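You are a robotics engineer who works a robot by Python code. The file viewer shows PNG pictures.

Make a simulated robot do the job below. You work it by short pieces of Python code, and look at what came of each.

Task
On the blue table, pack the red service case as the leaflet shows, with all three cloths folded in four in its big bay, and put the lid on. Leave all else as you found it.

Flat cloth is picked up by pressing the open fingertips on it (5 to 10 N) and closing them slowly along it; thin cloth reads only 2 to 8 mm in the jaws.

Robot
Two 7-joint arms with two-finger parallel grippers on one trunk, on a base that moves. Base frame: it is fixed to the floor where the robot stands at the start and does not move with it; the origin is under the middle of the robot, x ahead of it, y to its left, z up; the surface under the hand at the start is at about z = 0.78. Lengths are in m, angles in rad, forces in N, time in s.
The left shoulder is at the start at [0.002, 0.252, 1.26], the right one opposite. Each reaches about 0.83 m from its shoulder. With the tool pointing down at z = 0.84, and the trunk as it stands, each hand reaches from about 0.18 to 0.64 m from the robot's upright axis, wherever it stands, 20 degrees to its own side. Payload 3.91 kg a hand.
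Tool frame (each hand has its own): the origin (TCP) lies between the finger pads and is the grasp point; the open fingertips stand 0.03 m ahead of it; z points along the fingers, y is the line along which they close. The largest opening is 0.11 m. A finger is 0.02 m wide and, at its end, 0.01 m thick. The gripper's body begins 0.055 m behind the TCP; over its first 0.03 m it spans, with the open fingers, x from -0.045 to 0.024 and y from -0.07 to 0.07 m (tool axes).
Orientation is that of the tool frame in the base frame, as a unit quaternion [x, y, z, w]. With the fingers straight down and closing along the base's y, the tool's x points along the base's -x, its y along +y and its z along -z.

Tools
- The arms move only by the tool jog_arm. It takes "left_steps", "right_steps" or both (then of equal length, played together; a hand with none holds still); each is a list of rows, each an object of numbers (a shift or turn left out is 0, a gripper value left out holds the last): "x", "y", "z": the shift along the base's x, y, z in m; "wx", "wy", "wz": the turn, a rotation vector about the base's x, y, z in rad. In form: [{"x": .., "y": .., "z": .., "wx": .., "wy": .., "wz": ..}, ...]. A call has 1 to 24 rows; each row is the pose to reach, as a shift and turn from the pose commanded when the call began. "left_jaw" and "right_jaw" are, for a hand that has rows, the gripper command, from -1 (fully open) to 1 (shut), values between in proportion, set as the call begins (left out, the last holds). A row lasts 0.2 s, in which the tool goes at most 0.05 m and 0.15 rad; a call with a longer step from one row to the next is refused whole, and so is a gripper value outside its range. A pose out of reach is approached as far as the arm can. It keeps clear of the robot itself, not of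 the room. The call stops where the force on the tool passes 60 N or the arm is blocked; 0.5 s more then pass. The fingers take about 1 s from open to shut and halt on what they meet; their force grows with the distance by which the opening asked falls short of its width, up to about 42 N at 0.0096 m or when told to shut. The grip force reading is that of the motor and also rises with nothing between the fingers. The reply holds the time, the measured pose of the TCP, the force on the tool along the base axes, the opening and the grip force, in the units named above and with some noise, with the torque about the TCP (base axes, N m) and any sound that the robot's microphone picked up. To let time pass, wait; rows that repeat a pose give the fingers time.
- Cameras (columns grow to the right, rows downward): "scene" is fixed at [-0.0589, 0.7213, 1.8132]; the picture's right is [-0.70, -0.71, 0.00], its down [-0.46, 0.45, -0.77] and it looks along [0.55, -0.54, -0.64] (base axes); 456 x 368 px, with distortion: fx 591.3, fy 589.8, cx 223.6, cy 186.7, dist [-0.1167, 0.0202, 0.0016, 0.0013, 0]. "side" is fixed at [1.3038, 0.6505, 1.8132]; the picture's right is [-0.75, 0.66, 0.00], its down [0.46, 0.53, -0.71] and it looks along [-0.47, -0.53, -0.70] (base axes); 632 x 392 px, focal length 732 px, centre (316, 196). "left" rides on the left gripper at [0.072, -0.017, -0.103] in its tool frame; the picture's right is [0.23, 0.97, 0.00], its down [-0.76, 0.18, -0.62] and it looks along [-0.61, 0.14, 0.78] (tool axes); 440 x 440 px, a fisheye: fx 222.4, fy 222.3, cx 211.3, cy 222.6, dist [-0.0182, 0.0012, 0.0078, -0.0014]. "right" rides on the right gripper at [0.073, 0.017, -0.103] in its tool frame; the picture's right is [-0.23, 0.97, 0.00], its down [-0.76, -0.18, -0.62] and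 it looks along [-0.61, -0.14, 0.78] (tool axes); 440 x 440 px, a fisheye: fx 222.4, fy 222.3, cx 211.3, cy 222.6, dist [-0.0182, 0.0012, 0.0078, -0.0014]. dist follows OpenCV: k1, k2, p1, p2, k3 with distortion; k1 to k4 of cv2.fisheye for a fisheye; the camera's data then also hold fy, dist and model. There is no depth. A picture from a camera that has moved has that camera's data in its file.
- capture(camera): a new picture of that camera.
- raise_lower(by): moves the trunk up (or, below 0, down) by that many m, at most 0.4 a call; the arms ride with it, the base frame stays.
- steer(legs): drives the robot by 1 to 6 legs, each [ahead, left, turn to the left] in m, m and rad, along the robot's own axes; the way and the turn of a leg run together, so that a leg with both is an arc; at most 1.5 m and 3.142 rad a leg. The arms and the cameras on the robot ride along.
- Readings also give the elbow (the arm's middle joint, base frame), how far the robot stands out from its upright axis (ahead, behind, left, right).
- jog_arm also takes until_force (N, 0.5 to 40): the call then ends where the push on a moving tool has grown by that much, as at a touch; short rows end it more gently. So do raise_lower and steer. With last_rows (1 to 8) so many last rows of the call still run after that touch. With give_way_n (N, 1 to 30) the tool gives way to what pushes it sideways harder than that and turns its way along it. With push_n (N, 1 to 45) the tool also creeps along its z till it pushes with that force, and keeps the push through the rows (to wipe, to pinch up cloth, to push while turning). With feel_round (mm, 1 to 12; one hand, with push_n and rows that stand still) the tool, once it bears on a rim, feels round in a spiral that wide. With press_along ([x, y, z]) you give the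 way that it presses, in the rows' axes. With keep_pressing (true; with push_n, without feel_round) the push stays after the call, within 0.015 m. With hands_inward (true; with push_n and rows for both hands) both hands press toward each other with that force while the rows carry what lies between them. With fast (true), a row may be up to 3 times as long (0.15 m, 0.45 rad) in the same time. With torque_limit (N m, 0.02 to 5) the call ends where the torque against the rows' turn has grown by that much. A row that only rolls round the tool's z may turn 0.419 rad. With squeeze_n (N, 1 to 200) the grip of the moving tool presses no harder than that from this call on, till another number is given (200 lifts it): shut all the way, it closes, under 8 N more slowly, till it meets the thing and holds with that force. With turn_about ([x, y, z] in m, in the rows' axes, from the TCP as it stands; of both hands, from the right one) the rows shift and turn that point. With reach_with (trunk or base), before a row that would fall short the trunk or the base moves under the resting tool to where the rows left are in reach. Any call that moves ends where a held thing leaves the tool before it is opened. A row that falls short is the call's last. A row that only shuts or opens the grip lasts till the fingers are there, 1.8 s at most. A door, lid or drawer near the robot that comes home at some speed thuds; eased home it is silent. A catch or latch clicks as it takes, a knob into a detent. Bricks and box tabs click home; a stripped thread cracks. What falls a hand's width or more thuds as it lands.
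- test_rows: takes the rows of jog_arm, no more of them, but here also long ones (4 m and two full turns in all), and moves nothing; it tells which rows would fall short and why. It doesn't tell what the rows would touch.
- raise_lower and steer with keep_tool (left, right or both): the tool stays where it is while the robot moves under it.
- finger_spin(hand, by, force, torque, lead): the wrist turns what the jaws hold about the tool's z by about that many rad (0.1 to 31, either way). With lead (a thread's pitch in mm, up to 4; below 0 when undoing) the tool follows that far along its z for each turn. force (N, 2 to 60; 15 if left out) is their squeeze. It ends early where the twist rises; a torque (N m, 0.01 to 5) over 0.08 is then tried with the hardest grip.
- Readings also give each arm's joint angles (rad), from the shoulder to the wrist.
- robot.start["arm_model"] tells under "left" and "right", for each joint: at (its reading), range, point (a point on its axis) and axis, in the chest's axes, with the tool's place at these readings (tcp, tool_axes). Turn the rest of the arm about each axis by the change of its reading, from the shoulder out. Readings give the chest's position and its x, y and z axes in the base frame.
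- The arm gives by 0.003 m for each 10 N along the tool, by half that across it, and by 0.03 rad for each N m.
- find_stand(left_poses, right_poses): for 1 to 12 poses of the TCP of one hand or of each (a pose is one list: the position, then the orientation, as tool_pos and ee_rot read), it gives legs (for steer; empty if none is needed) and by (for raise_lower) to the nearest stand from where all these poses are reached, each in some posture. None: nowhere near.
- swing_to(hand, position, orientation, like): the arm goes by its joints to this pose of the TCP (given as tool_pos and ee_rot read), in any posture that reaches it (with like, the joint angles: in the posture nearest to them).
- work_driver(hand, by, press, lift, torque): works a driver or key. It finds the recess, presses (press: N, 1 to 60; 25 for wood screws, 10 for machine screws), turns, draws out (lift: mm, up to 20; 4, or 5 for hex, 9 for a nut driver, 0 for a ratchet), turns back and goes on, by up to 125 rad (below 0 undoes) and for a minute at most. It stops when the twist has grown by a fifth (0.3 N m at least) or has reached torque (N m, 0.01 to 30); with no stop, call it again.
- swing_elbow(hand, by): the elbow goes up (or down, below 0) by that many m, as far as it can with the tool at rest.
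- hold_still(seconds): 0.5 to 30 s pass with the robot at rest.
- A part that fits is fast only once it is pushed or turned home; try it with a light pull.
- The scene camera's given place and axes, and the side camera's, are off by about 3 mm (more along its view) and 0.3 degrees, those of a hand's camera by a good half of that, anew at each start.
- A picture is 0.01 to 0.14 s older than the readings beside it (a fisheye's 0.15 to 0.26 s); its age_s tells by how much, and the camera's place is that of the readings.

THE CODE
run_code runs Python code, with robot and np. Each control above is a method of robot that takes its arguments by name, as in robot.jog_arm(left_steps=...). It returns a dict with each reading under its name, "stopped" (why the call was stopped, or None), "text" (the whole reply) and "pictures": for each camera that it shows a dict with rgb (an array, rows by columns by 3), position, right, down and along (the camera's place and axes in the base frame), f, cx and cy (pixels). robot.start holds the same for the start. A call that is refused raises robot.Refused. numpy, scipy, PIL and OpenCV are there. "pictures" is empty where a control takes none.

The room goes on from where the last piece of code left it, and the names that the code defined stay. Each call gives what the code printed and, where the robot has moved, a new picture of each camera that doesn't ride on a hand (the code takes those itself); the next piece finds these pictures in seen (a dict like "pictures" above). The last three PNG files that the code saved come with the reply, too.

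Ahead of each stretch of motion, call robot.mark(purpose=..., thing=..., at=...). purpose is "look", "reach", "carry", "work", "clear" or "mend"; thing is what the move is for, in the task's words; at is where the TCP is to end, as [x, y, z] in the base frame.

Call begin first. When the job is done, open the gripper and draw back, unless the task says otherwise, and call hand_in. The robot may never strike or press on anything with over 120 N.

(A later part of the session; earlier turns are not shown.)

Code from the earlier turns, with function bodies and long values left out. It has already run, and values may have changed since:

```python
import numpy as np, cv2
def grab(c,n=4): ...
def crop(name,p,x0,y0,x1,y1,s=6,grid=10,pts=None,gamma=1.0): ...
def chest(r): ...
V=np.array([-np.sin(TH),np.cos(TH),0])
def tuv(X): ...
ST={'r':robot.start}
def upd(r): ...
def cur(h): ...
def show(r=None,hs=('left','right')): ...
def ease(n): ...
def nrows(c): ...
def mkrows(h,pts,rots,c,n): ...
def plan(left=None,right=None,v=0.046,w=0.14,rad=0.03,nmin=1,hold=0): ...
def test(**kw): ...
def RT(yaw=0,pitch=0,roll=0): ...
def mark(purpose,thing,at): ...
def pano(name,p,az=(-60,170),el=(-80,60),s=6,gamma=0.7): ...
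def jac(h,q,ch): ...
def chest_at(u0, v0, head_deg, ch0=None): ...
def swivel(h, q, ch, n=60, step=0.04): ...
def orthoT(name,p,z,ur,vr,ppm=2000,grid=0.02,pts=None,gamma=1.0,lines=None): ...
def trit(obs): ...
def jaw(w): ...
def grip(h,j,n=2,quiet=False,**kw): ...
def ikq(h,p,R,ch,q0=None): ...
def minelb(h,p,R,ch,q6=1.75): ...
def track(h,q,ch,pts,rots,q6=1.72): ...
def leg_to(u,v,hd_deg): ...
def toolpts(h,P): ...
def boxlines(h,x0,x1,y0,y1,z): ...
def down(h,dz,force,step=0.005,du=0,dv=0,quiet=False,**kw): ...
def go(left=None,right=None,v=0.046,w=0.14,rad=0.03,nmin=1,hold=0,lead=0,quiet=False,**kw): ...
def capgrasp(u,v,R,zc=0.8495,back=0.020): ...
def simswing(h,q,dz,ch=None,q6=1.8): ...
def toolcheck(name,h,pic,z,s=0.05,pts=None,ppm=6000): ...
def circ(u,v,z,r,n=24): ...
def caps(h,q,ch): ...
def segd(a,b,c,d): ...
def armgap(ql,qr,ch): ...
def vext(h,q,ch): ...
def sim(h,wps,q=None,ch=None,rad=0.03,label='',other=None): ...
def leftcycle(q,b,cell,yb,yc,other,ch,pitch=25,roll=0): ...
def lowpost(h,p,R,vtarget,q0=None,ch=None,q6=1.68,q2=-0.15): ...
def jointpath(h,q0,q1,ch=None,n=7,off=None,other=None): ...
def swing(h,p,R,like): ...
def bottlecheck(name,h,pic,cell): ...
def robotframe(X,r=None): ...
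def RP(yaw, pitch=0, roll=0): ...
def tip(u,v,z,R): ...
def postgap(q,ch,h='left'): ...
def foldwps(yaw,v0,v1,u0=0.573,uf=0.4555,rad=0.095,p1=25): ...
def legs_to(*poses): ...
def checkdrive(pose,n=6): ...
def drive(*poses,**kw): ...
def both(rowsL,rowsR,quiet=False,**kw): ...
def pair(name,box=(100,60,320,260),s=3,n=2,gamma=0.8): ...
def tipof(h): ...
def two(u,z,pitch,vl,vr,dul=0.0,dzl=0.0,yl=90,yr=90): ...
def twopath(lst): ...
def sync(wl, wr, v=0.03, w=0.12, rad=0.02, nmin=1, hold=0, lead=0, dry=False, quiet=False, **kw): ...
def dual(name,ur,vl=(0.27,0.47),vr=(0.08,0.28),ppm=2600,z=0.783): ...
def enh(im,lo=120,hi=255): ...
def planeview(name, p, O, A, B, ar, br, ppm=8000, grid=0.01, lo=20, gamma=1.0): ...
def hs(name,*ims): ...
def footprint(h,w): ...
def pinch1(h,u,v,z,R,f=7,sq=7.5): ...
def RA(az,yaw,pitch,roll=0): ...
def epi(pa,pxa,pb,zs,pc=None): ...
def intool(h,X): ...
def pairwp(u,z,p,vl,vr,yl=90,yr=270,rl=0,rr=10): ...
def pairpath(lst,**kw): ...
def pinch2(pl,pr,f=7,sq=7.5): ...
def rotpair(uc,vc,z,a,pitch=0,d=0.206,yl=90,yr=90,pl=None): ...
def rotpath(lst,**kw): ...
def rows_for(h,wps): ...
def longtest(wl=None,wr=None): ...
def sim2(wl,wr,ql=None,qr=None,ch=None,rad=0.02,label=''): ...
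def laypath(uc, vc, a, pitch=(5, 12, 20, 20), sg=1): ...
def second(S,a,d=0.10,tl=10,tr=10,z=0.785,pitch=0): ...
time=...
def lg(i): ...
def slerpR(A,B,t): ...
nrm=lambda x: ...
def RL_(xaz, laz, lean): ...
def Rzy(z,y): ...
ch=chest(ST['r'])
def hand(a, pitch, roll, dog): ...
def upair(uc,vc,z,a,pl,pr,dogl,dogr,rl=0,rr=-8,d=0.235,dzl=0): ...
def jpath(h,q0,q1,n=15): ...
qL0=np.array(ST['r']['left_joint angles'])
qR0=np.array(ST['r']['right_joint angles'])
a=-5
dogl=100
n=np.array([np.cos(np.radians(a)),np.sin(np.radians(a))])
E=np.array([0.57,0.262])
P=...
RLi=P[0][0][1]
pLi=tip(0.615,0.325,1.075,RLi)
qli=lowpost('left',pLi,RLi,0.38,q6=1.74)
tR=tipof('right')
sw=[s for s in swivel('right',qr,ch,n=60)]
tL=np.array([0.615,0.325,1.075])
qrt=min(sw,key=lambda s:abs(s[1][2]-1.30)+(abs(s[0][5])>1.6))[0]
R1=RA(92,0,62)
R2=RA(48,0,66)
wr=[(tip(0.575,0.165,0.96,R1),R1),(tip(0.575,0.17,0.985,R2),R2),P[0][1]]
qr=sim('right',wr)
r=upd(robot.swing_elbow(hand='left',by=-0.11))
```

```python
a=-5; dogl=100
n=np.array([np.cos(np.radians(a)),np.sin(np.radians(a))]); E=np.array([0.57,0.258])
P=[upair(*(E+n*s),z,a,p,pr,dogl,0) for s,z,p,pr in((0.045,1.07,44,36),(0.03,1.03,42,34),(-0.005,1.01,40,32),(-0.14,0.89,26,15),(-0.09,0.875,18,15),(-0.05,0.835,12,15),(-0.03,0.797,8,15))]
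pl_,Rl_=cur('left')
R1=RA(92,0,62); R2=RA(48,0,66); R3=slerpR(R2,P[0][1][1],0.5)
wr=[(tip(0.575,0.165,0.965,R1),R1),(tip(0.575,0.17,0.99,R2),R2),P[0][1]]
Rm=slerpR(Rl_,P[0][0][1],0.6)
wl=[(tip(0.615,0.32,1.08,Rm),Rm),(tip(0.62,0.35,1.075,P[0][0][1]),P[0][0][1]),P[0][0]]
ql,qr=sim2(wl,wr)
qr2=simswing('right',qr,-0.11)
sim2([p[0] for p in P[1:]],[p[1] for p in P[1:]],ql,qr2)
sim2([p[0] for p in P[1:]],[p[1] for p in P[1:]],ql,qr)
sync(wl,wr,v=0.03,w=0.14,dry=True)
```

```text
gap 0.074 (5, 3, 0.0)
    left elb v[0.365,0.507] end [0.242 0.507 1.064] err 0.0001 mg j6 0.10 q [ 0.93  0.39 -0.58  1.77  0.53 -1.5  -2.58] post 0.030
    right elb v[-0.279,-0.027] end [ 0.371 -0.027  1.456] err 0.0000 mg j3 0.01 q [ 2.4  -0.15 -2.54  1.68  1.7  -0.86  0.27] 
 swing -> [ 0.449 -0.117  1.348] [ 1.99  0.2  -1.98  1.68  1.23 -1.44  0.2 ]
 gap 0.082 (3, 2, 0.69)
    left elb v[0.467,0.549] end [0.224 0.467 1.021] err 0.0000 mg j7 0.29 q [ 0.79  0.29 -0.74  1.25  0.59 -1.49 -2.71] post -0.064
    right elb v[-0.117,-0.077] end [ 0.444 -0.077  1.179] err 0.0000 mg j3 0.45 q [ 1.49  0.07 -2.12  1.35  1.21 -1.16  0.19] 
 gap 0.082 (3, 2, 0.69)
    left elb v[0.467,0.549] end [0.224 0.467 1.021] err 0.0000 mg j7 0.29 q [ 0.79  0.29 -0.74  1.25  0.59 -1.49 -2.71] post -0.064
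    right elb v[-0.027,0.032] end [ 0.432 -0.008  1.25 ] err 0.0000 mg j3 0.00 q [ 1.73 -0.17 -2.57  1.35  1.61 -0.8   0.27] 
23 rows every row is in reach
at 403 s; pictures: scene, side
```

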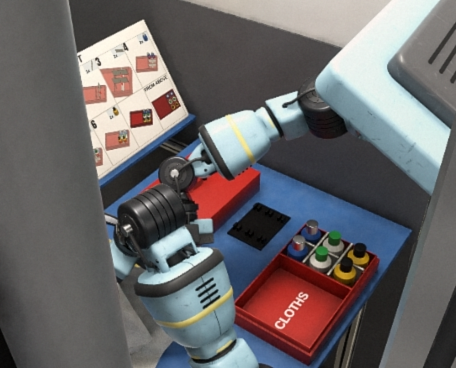

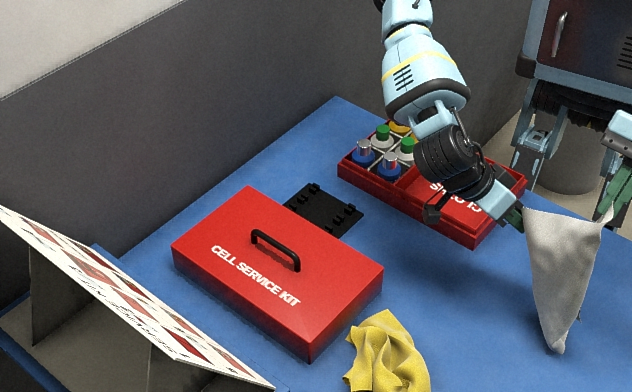

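```python
wl=[(tip(0.612,0.30,1.08,Rm),Rm),(tip(0.62,0.315,1.075,P[0][0][1]),P[0][0][1]),(tip(0.622,0.325,1.072,P[0][0][1]),P[0][0][1])]
ql,qr=sim2(wl,wr)
mark('carry','white cloth: spread it between both hands',P[0][1][0])
if sync(wl,wr,v=0.03,w=0.14) is not None:
    time.sleep(1.0)
    l=grab('left',2); r=grab('right',2); sd=grab('side',3)
    hs('a.png',crop(None,l,0,0,440,440,1.6,40),crop(None,r,0,0,440,440,1.6,40))
    crop('b.png',sd,420,120,632,392,4,20)
```

```text
gap 0.040 (3, 2, 0.99)
    left elb v[0.365,0.485] end [0.256 0.485 1.063] err 0.0001 mg j6 0.10 q [ 0.96  0.32 -0.65  1.79  0.47 -1.54 -2.49] post 0.042
    right elb v[-0.279,-0.027] end [ 0.371 -0.027  1.456] err 0.0000 mg j3 0.01 q [ 2.4  -0.15 -2.54  1.68  1.7  -0.86  0.27] 
23 rows every row is in reach
t 408.3 stopped: None | base [0.0579, 0.1132, 0.367] chest [0.0402, 0.1053, 1.2631] trunk [-0.515, 0.0]
  left uvz [0.6013 0.327  1.0924] zdir [ 0.693 -0.062 -0.718] yaw -178.1 F [0.3 0.1 0.4] w 0.0019 gf 16.9 elb [0.252 0.437 1.034] q [ 0.85  0.16 -0.47  1.79  0.32 -1.61 -2.68]
  right uvz [0.5879 0.1428 1.0941] zdir [ 0.575 -0.16  -0.803] yaw 90.7 F [-0.2 -0.4 -0.1] w 0.0019 gf 16.6 elb [ 0.426 -0.089  1.4  ] q [ 2.17  0.09 -2.22  1.67  1.4  -1.22  0.26]
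  >> left joints allow a turn about the tool's z of: [1.745, -1.396]
  >> right joints allow a turn about the tool's z of: [2.793, -3.142]
  >> stops so far: 3
at 409 s; pictures: scene, side, a.png, b.png
```

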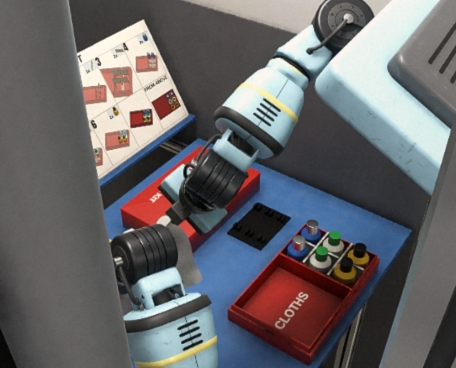

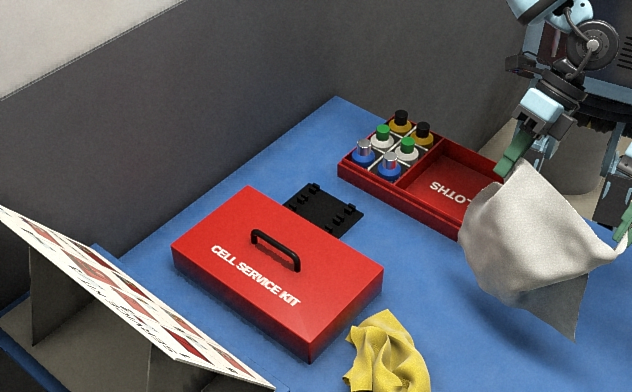

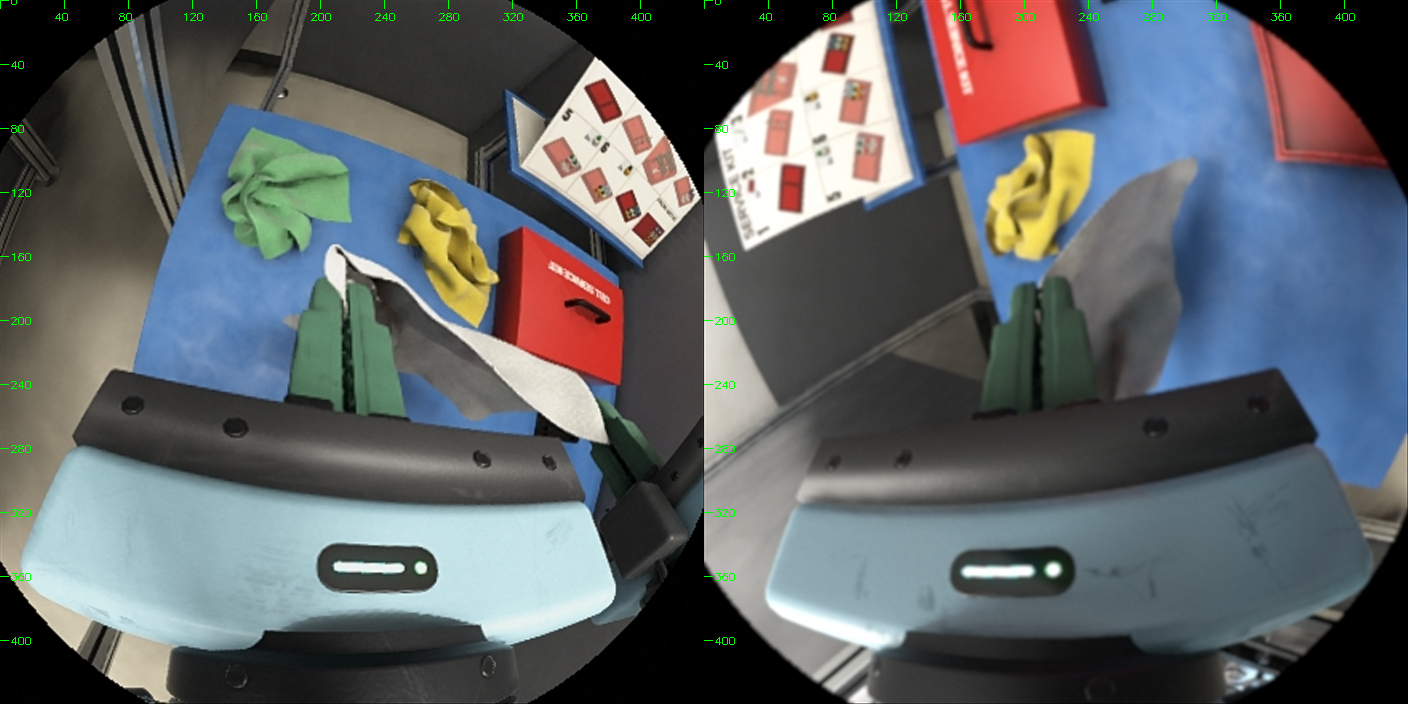

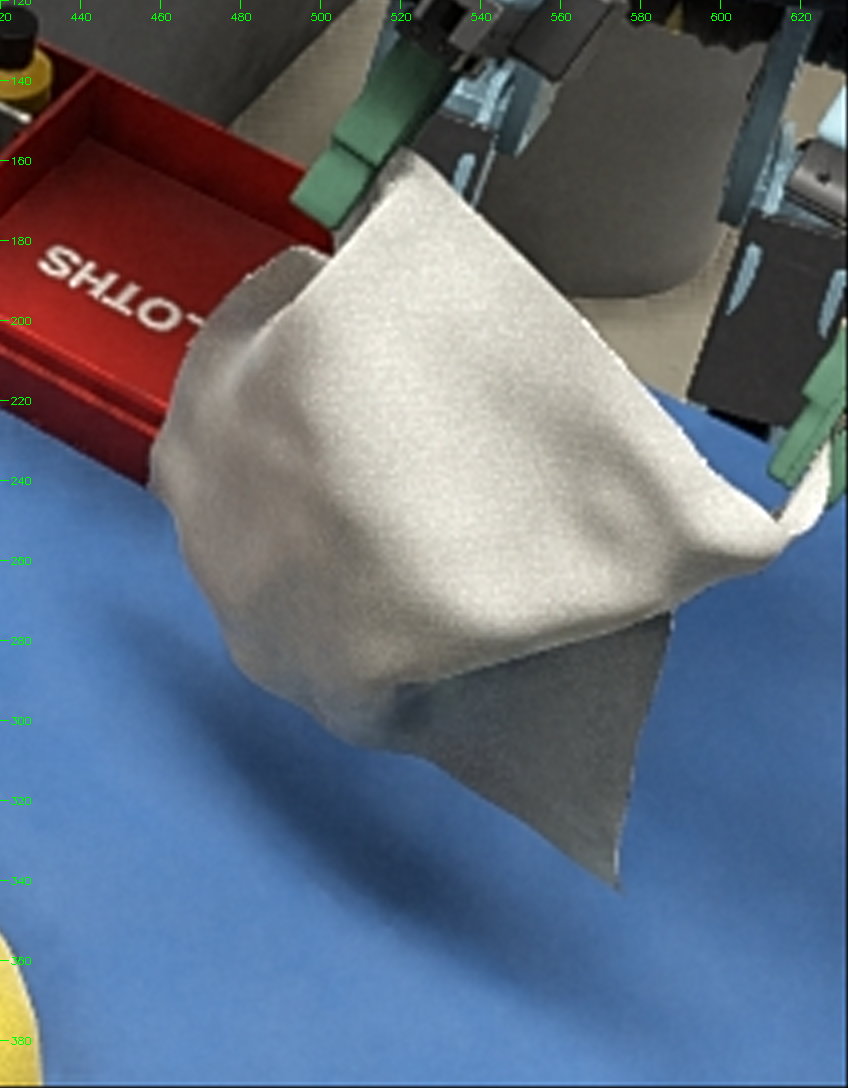

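```python
mark('carry','white cloth: spread it between both hands',P[0][0][0])
simswing('left',ST['r']['left_joint angles'],-0.022,q6=1.9)
r=upd(robot.swing_elbow(hand='left',by=-0.022)); show(r,['left'])
P=[upair(*(E+n*s),z,a,p,pr,dogl,0,d=0.238) for s,z,p,pr in((0.045,1.07,44,36),(0.03,1.03,42,34),(-0.005,1.01,40,32),(-0.14,0.89,26,15),(-0.09,0.875,18,15),(-0.05,0.835,12,15),(-0.03,0.797,8,15))]
ql,qr=sim2([P[0][0]],[P[0][1]])
sim2([p[0] for p in P[1:]],[p[1] for p in P[1:]],ql,qr)
if sync([P[0][0]],[P[0][1]],v=0.015) is not None:
    time.sleep(1.5)
    l=grab('left',2); r=grab('right',2); sd=grab('side',3)
    hs('a.png',crop(None,l,0,0,440,440,1.6,40),crop(None,r,0,0,440,440,1.6,40))
    crop('b.png',sd,420,120,632,392,4,20)
```

```text
swing -> [0.249 0.358 1.014] [ 0.76 -0.09 -0.22  1.79  0.09 -1.67 -2.96]
t 409.5 stopped: None | base [0.0579, 0.1132, 0.367] chest [0.04, 0.1049, 1.2633] trunk [-0.515, 0.0]
  left uvz [0.6017 0.3272 1.0921] zdir [ 0.695 -0.062 -0.717] yaw -178.1 F [ 0.3 -0.1  0.2] w 0.0019 gf 17.3 elb [0.249 0.37  1.015] q [ 0.77 -0.05 -0.26  1.79  0.13 -1.66 -2.92]
  >> stops so far: 3
 gap 0.041 (3, 2, 0.0)
    left elb v[0.370,0.395] end [0.248 0.395 1.018] err 0.0000 mg j7 0.02 q [ 0.78  0.01 -0.18  1.77  0.2  -1.65 -2.98] post 0.075
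    right elb v[-0.090,-0.090] end [ 0.426 -0.09   1.401] err 0.0000 mg j3 0.35 q [ 2.17  0.1  -2.22  1.68  1.4  -1.22  0.26] 
 gap 0.085 (3, 2, 0.69)
    left elb v[0.395,0.412] end [0.213 0.395 0.99 ] err 0.0000 mg j7 0.01 q [ 0.65  0.05 -0.3   1.24  0.2  -1.61 -2.99] post 0.033
    right elb v[-0.090,-0.041] end [ 0.444 -0.048  1.217] err 0.0000 mg j3 0.22 q [ 1.62 -0.03 -2.34  1.35  1.39 -0.99  0.25] 
4 rows every row is in reach
t 411.4 stopped: None | base [0.0579, 0.1132, 0.367] chest [0.0402, 0.1053, 1.2631] trunk [-0.515, 0.0]
  left uvz [0.6034 0.3717 1.0928] zdir [ 0.691 -0.078 -0.719] yaw -178.5 F [-2.1 -8.1  0.8] w 0.0047 gf 18.2 elb [0.245 0.44  1.027] q [ 0.82  0.16 -0.31  1.78  0.35 -1.61 -2.83]
  right uvz [0.5868 0.1425 1.0944] zdir [ 0.58  -0.164 -0.798] yaw 91.1 F [ 1.9  7.4 -0.8] w 0.0019 gf 17.1 elb [ 0.425 -0.088  1.401] q [ 2.18  0.09 -2.22  1.68  1.4  -1.22  0.26]
  >> left joints allow a turn about the tool's z of: [1.571, -1.396]
  >> right joints allow a turn about the tool's z of: [2.793, -3.142]
  >> stops so far: 3
at 413 s; pictures: scene, side, a.png, b.png
```

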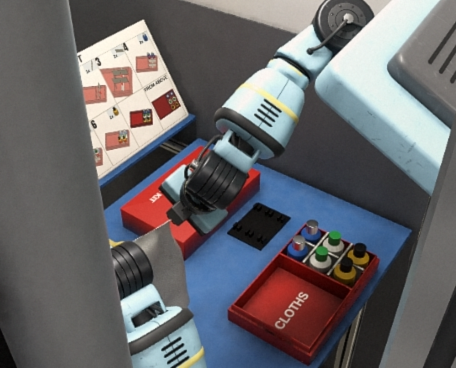

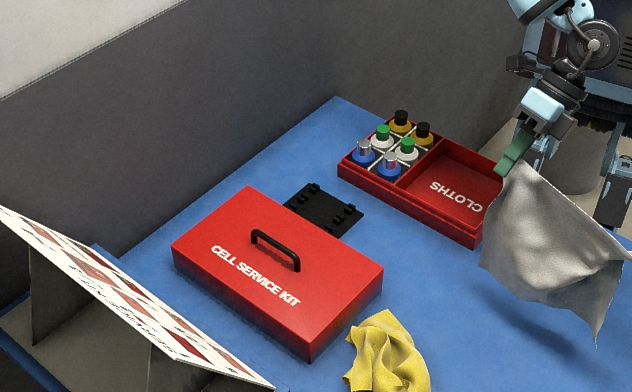

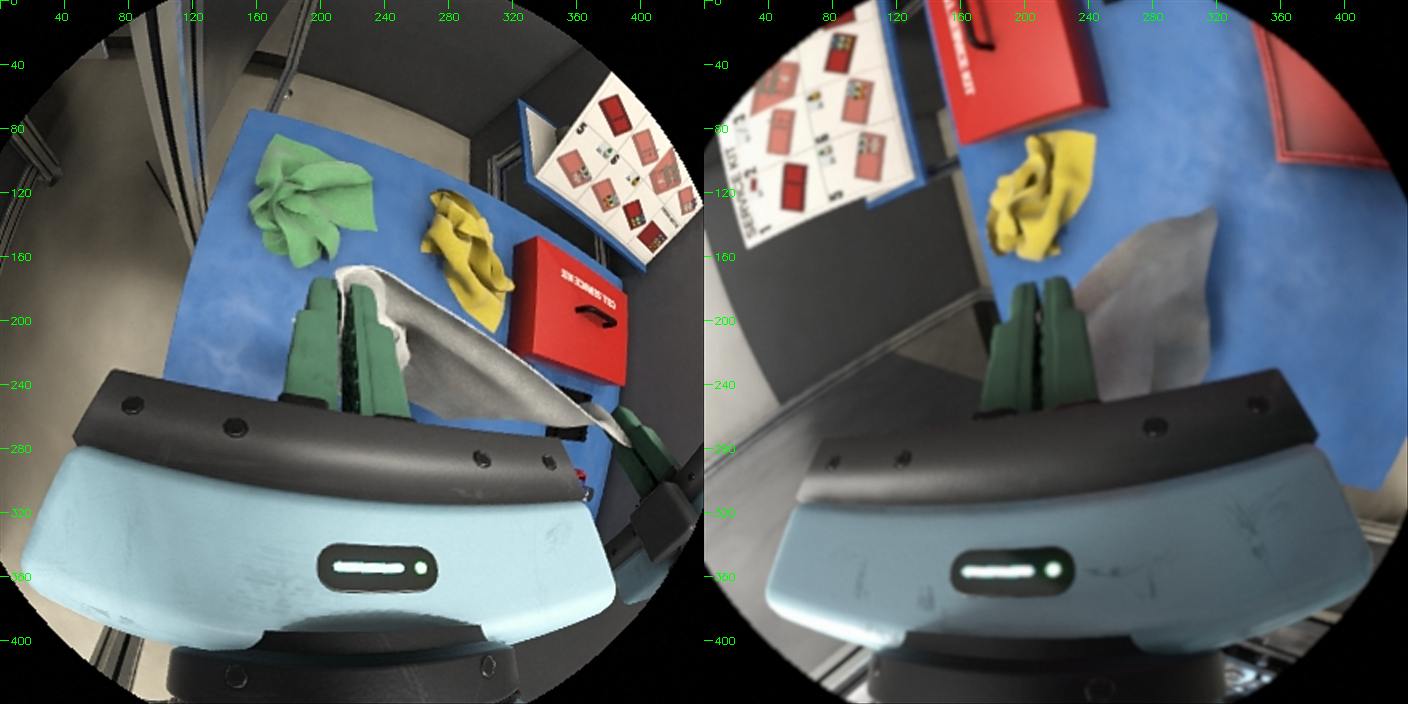

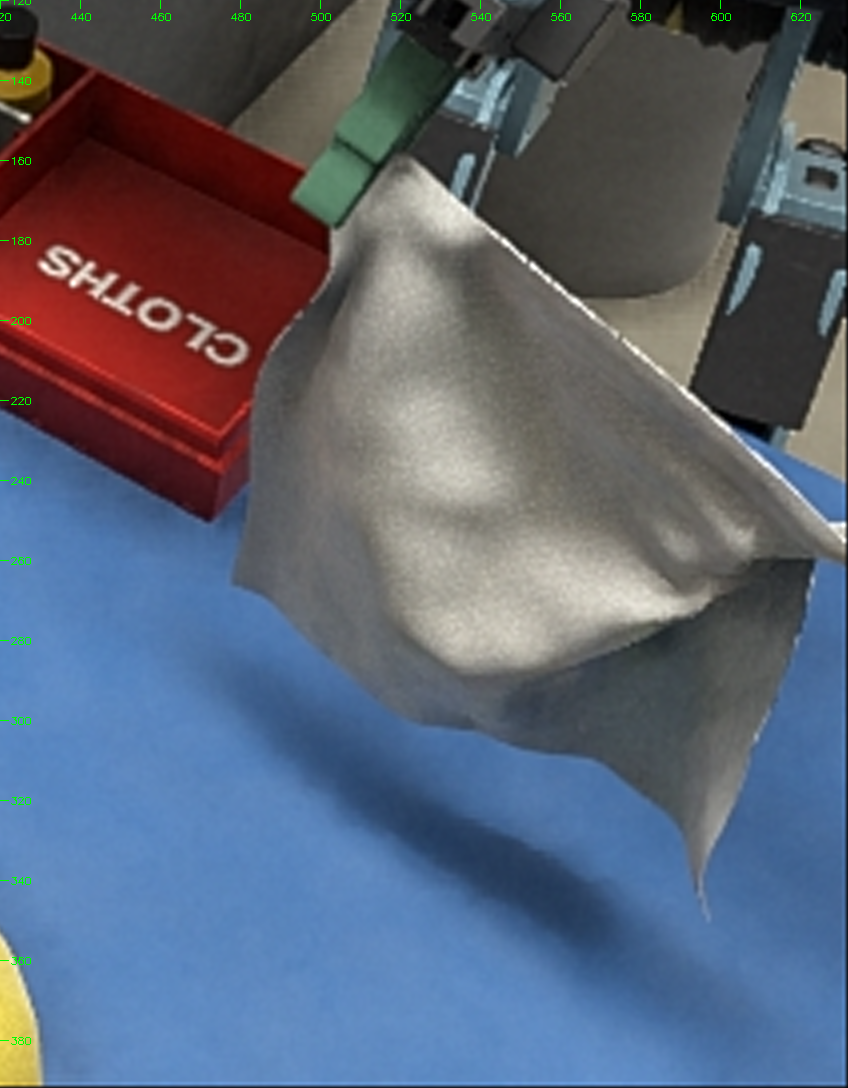

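```python
dogl=104
def UP(s,z,p,pr,rl=14,rr=-22,d=0.24,dv=0): return upair(E[0]+n[0]*s,E[1]+n[1]*s+dv,z,a,p,pr,dogl,0,rl=rl,rr=rr,d=d)
p0=UP(0.04,1.068,40,28)
print(np.round(tuv(p0[0][1].apply([0,0,1])),2),np.round(tuv(p0[1][1].apply([0,0,1])),2))
ql,qr=sim2([p0[0]],[p0[1]])
if sync([p0[0]],[p0[1]],v=0.015,w=0.08) is not None:
    time.sleep(1.5)
    l=grab('left',2); r=grab('right',2); sd=grab('side',3)
    hs('a.png',crop(None,l,0,0,440,440,1.6,40),crop(None,r,0,0,440,440,1.6,40))
    crop('b.png',sd,420,120,632,392,4,20)
```

```text
[ 0.66  0.13 -0.74] [ 0.44 -0.37 -0.82]
 gap 0.013 (1, 1, 0.95)
    left elb v[0.440,0.440] end [0.255 0.44  1.038] err 0.0000 mg j7 0.17 q [ 0.87  0.17 -0.45  1.77  0.17 -1.7  -2.8 ] post 0.058
    right elb v[-0.089,-0.050] end [ 0.424 -0.05   1.383] err 0.0000 mg j3 0.35 q [ 2.12 -0.02 -2.2   1.44  1.62 -1.41 -0.03] 
5 rows every row is in reach
t 415.3 stopped: None | base [0.0579, 0.1132, 0.367] chest [0.0406, 0.1053, 1.2628] trunk [-0.515, 0.0]
  left uvz [0.6007 0.3701 1.0896] zdir [ 0.66   0.127 -0.74 ] yaw -174.5 F [-2.1 -7.5  1.1] w 0.0047 gf 17.4 elb [0.256 0.472 1.054] q [ 0.93  0.27 -0.57  1.77  0.28 -1.67 -2.68]
  right uvz [0.5858 0.1465 1.0926] zdir [ 0.437 -0.37  -0.82 ] yaw 95.9 F [ 1.6  7.1 -0.5] w 0.0019 gf 16.6 elb [ 0.424 -0.05   1.383] q [ 2.12 -0.02 -2.2   1.44  1.63 -1.41 -0.02]
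  >> left joints allow a turn about the tool's z of: [1.396, -1.92]
  >> right joints allow a turn about the tool's z of: [2.967, -2.967]
  >> stops so far: 3
at 416 s; pictures: scene, side, a.png, b.png
```

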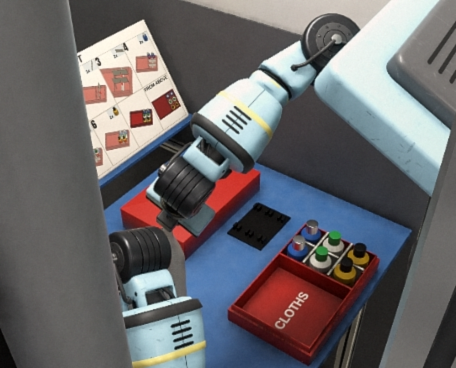

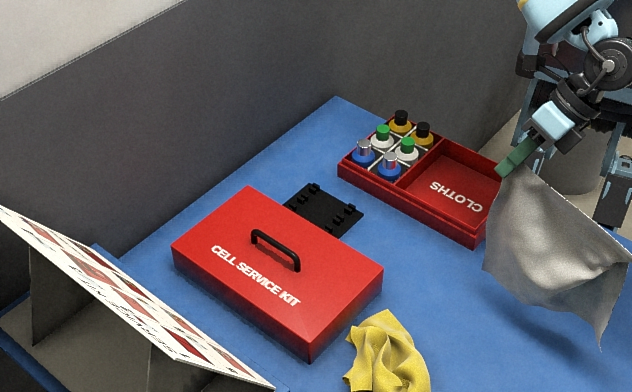

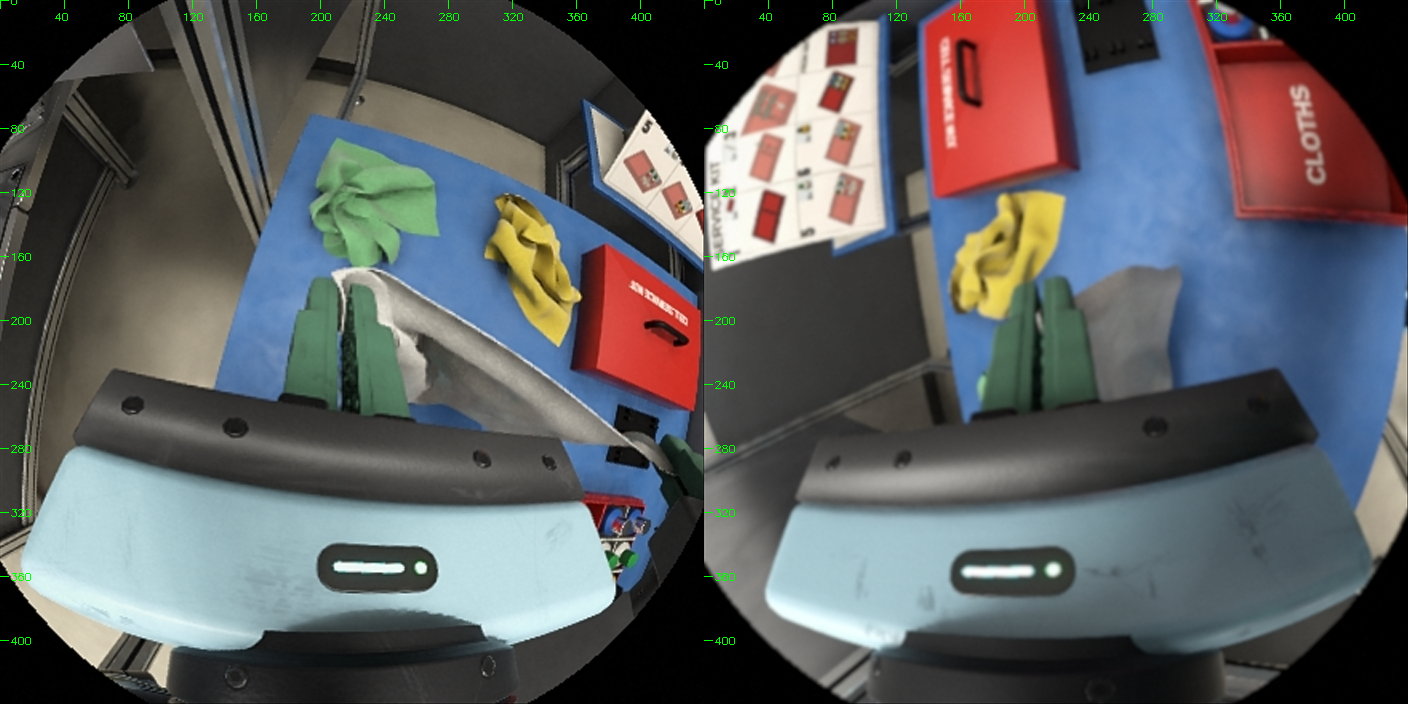

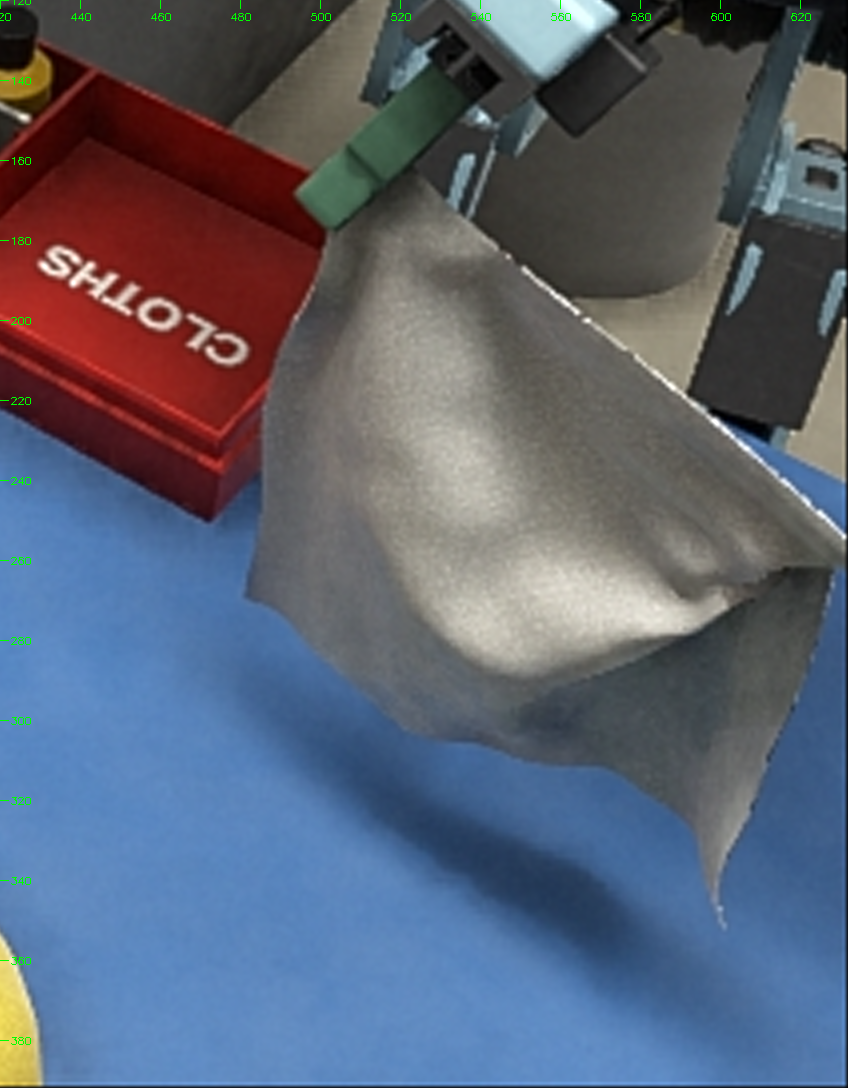

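```python
RH=RP(90,45,-15); A=hand(-5,46,0,128)
wl=[(tip(0.59,0.275,1.075,A),A)]; wr=[(tip(0.61,0.125,1.195,RH),RH)]
ql,qr=sim2(wl,wr)
RS=RA(-65,0,70); wl2=[(tip(0.545,0.30,1.03,slerpR(A,RS,0.5)),slerpR(A,RS,0.5)),(tip(0.51,0.265,0.975,RS),RS)]
sim('left',wl2,q=ql,other=qr); print(np.degrees((RS*A.inv()).as_rotvec()))
sync(wl,wr,v=0.025,dry=True)
```

```text
gap 0.014 (1, 1, 0.0)
    left elb v[0.389,0.472] end [0.24  0.389 1.008] err 0.0000 mg j6 0.30 q [ 0.76  0.03 -0.47  1.93  0.15 -1.69 -2.19] post 0.047
    right elb v[-0.111,-0.050] end [ 0.389 -0.111  1.466] err 0.0000 mg j3 0.36 q [ 2.41  0.14 -2.16  1.74  1.43 -1.33  0.05] 
 left elb v[0.333,0.417] u[0.16,0.24] zmin 0.95 end [0.155 0.333 0.953] err 0.0000 mg j6 0.24 gap 0.043 vext[0.201,0.512] q [ 0.42 -0.14  0.2   1.72  1.04 -1.71 -1.18]
[-102.8668   39.6408   37.632 ]
7 rows every row is in reach
at 416 s; pictures: scene, side
```

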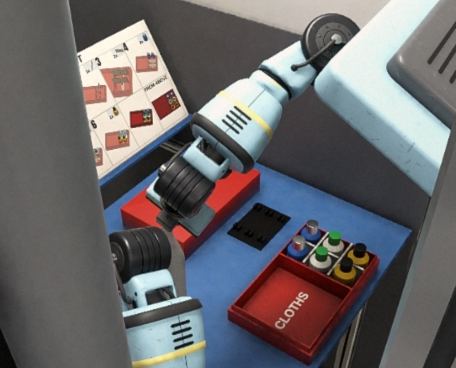

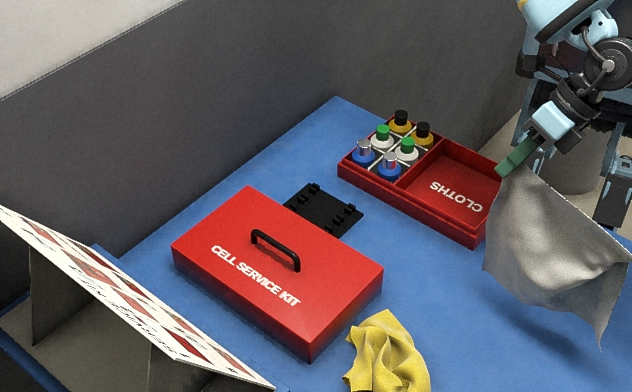

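```python
mark('mend','white cloth: left corner is held bent, take it afresh',wl2[-1][0])
if sync(wl,wr,v=0.025) is not None:
    grip('left',jaw(0.042),2,quiet=True)
    pl_,Rl_=cur('left')
    wl2=[(tip(0.55,0.30,1.05,slerpR(Rl_,RS,0.4)),slerpR(Rl_,RS,0.4)),(tip(0.52,0.27,0.985,RS),RS)]
    sim('left',wl2)
    if ST['r']['left_elbow']@V<0.45 and test(left=wl2,v=0.03):
        go(left=wl2,v=0.03)
        time.sleep(3)
    l=grab('left',3); r=grab('right',2); sd=grab('side',4); sc=grab('scene',4)
    hs('a.png',crop(None,l,0,0,440,440,1.6,40,gamma=0.8),crop(None,r,0,0,440,440,1.6,40))
    hs('b.png',crop(None,sd,420,100,580,320,4,20),crop(None,sc,110,150,260,340,4,20))
```

```text
7 rows every row is in reach
t 417.6 stopped: None | base [0.0579, 0.1132, 0.367] chest [0.0395, 0.1048, 1.2635] trunk [-0.515, 0.0]
  left uvz [0.5693 0.2802 1.0958] zdir [ 0.709 -0.05  -0.704] yaw -155.2 F [ 0.2 -0.3  0.5] w 0.0019 gf 16.4 elb [0.241 0.393 1.013] q [ 0.76  0.04 -0.48  1.92  0.15 -1.7  -2.17]
  right uvz [0.5895 0.1284 1.2151] zdir [ 0.705 -0.189 -0.683] yaw 104.3 F [-0.2 -0.2 -0.3] w 0.0019 gf 16.8 elb [ 0.387 -0.111  1.467] q [ 2.4   0.14 -2.17  1.74  1.44 -1.32  0.05]
  >> left joints allow a turn about the tool's z of: [2.443, -0.698]
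  >> right joints allow a turn about the tool's z of: [2.967, -2.967]
  >> stops so far: 3
 left elb v[0.347,0.435] u[0.16,0.24] zmin 0.96 end [0.164 0.347 0.957] err 0.0000 mg j6 0.24 gap 0.045 vext[0.203,0.517] q [ 0.45 -0.11  0.17  1.7   1.07 -1.69 -1.15]
16 rows: every row is in reach
t 422.4 stopped: None | base [0.0579, 0.1132, 0.367] chest [0.0397, 0.1051, 1.263] trunk [-0.515, 0.0]
  left uvz [0.5081 0.2965 0.9949] zdir [ 0.397 -0.854 -0.337] yaw -65.1 F [ 0.2 -0.  -0.1] w 0.0418 gf 0.2 elb [0.164 0.344 0.958] q [ 0.45 -0.11  0.18  1.69  1.07 -1.7  -1.16]
  >> left joints allow a turn about the tool's z of: [1.92, -0.524]
  >> stops so far: 3
at 425 s; pictures: scene, side, a.png, b.png
```

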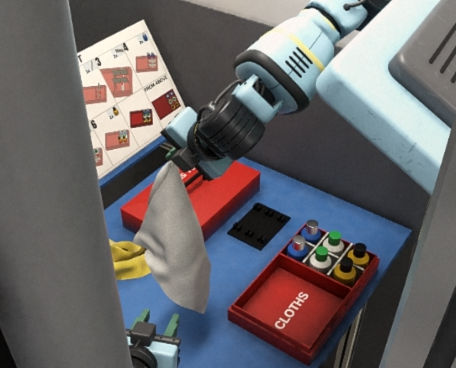

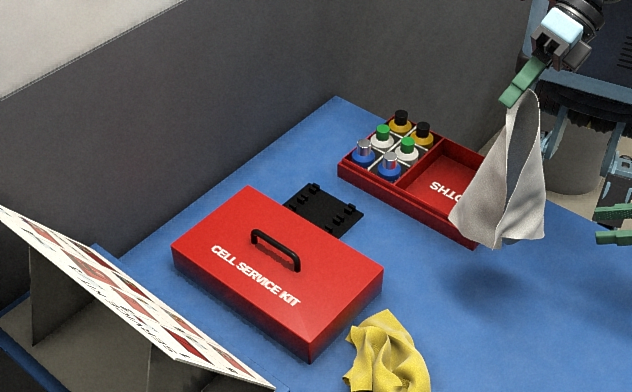

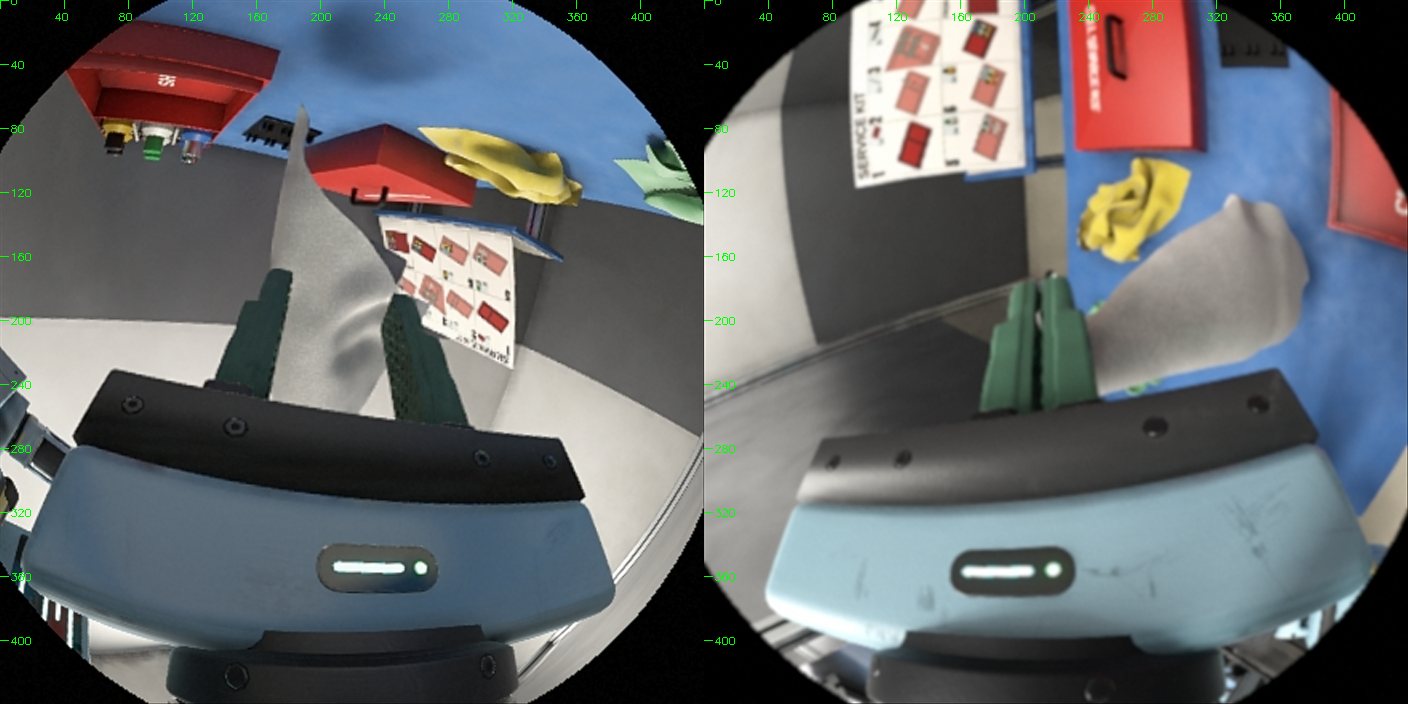

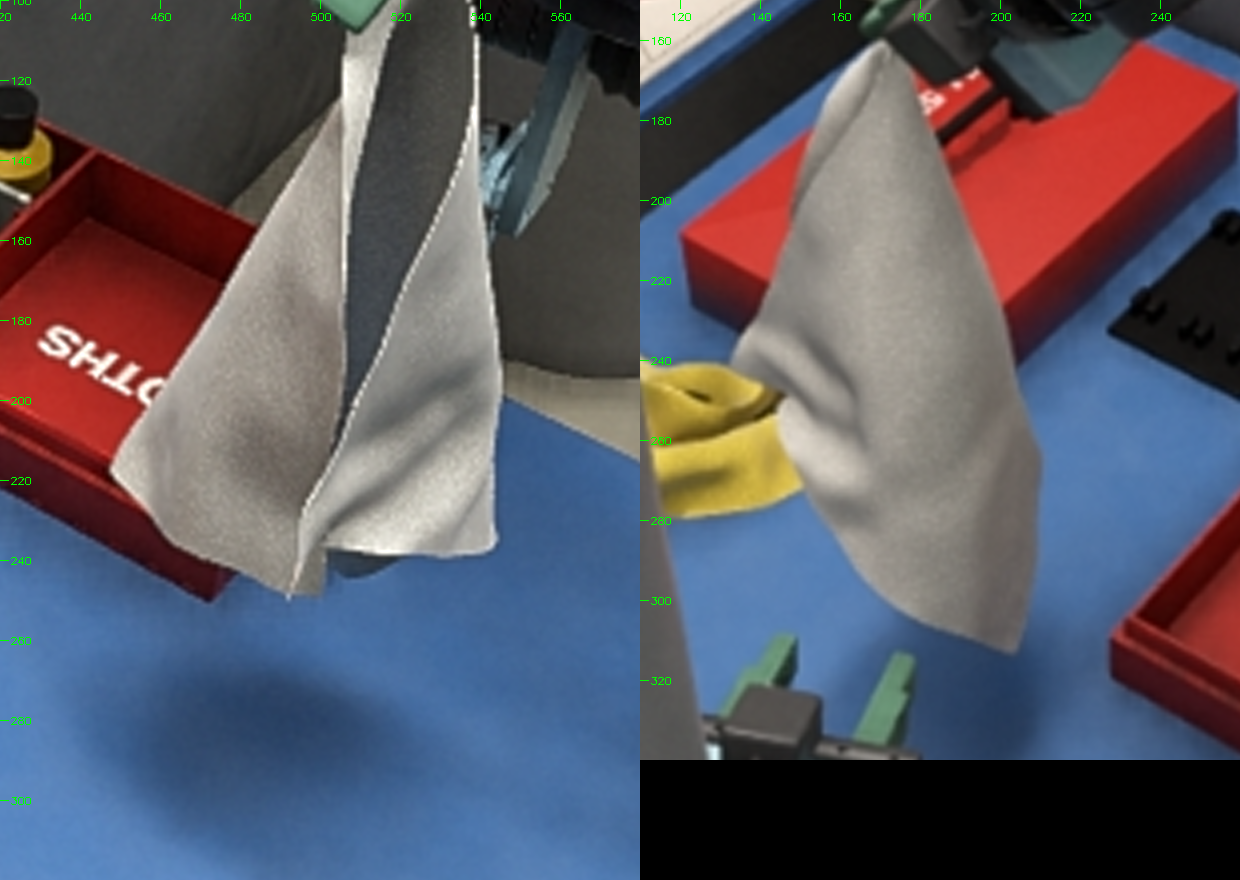

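```python
pr_,Rr_=cur('right')
for az,p in[(45,60),(40,55),(35,62)]:
    RH2=RA(az,180,p); wr=[(tip(0.615,0.135,1.195,RH2),RH2)]
    print(np.degrees((RH2*Rr_.inv()).magnitude())); q=sim('right',wr)
    q2=simswing('right',ST['r']['right_joint angles'],-0.08); sim('right',wr,q=q2)
    test(right=wr)
```

```text
114.7114153699315
 right elb v[-0.219,-0.111] u[0.36,0.39] zmin 1.47 end [ 0.362 -0.219  1.487] err 0.0000 mg j3 0.00 gap 0.206 vext[-0.284,0.224] q [ 2.58  0.42 -2.56  2.05  0.29 -0.36 -0.98]
 swing -> [ 0.436 -0.14   1.389] [ 2.11  0.27 -1.81  1.74  1.18 -1.65 -0.04]
 right elb v[-0.263,-0.140] u[0.39,0.44] zmin 1.39 end [ 0.386 -0.262  1.437] err 0.0000 mg j3 0.24 gap 0.206 vext[-0.327,0.224] q [ 2.41  0.59 -2.32  2.05  0.65 -0.47 -1.52]
16 rows: every row is in reach
111.40955693039244
 right elb v[-0.199,-0.111] u[0.35,0.39] zmin 1.47 end [ 0.353 -0.199  1.501] err 0.0000 mg j3 0.01 gap 0.206 vext[-0.264,0.224] q [ 2.62  0.35 -2.55  2.02  0.67 -0.36 -1.22]
 swing -> [ 0.436 -0.14   1.389] [ 2.11  0.27 -1.81  1.74  1.18 -1.65 -0.04]
 right elb v[-0.255,-0.140] u[0.39,0.44] zmin 1.39 end [ 0.391 -0.255  1.434] err 0.0000 mg j3 0.34 gap 0.206 vext[-0.320,0.224] q [ 2.39  0.58 -2.23  2.02  0.93 -0.6  -1.71]
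16 rows: every row is in reach
106.21123450458289
 right elb v[-0.191,-0.111] u[0.36,0.39] zmin 1.47 end [ 0.358 -0.191  1.498] err 0.0000 mg j3 0.01 gap 0.205 vext[-0.256,0.224] q [ 2.59  0.33 -2.55  2.1   0.4  -0.58 -0.9 ]
 swing -> [ 0.436 -0.14   1.389] [ 2.11  0.27 -1.81  1.74  1.18 -1.65 -0.04]
 right elb v[-0.247,-0.140] u[0.39,0.44] zmin 1.39 end [ 0.395 -0.247  1.433] err 0.0000 mg j3 0.31 gap 0.205 vext[-0.312,0.224] q [ 2.37  0.55 -2.26  2.1   0.61 -0.73 -1.36]
15 rows: every row is in reach
at 425 s; pictures: scene, side
```

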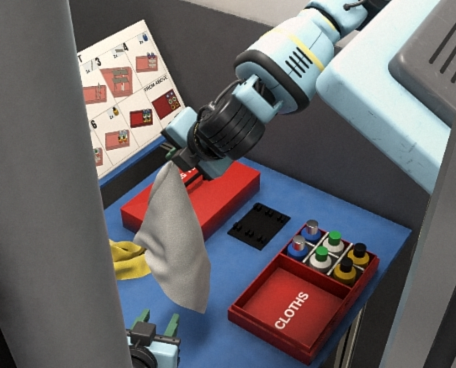

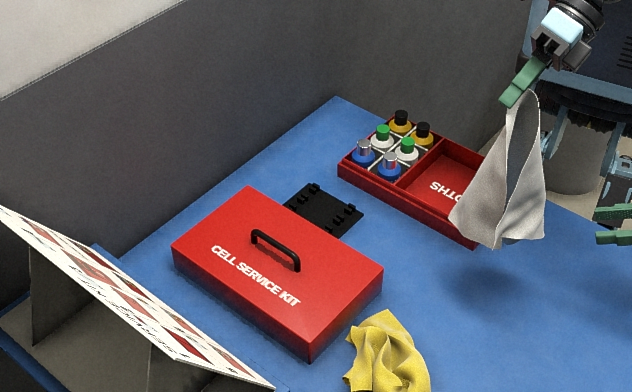

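```python
RH2=RA(42,180,58); wr=[(tip(0.625,0.13,1.195,RH2),RH2)]
mark('reach','white cloth: turn its free corner toward the left hand',wr[-1][0])
if test(right=wr,w=0.12):
    go(right=wr,w=0.12)
    time.sleep(3)
    l=grab('left',3); r=grab('right',2); sd=grab('side',4); sc=grab('scene',4)
    hs('a.png',crop(None,l,0,0,440,440,1.6,40,gamma=0.8),crop(None,r,0,0,440,440,1.6,40))
    hs('b.png',crop(None,sd,420,80,580,300,4,20),crop(None,sc,110,150,260,340,4,20))
```

```text
18 rows: every row is in reach
t 429.2 stopped: None | base [0.0579, 0.1132, 0.367] chest [0.0401, 0.1051, 1.2627] trunk [-0.515, 0.0]
  right uvz [0.6059 0.1119 1.2119] zdir [ 0.629  0.568 -0.531] yaw -137.8 F [-0.2 -0.2 -0.2] w 0.0019 gf 16.9 elb [ 0.394 -0.271  1.419] q [ 2.35  0.63 -2.22  2.02  0.84 -0.56 -1.72]
  >> right joints allow a turn about the tool's z of: [6.283, -1.92]
  >> stops so far: 3
at 431 s; pictures: scene, side, a.png, b.png
```

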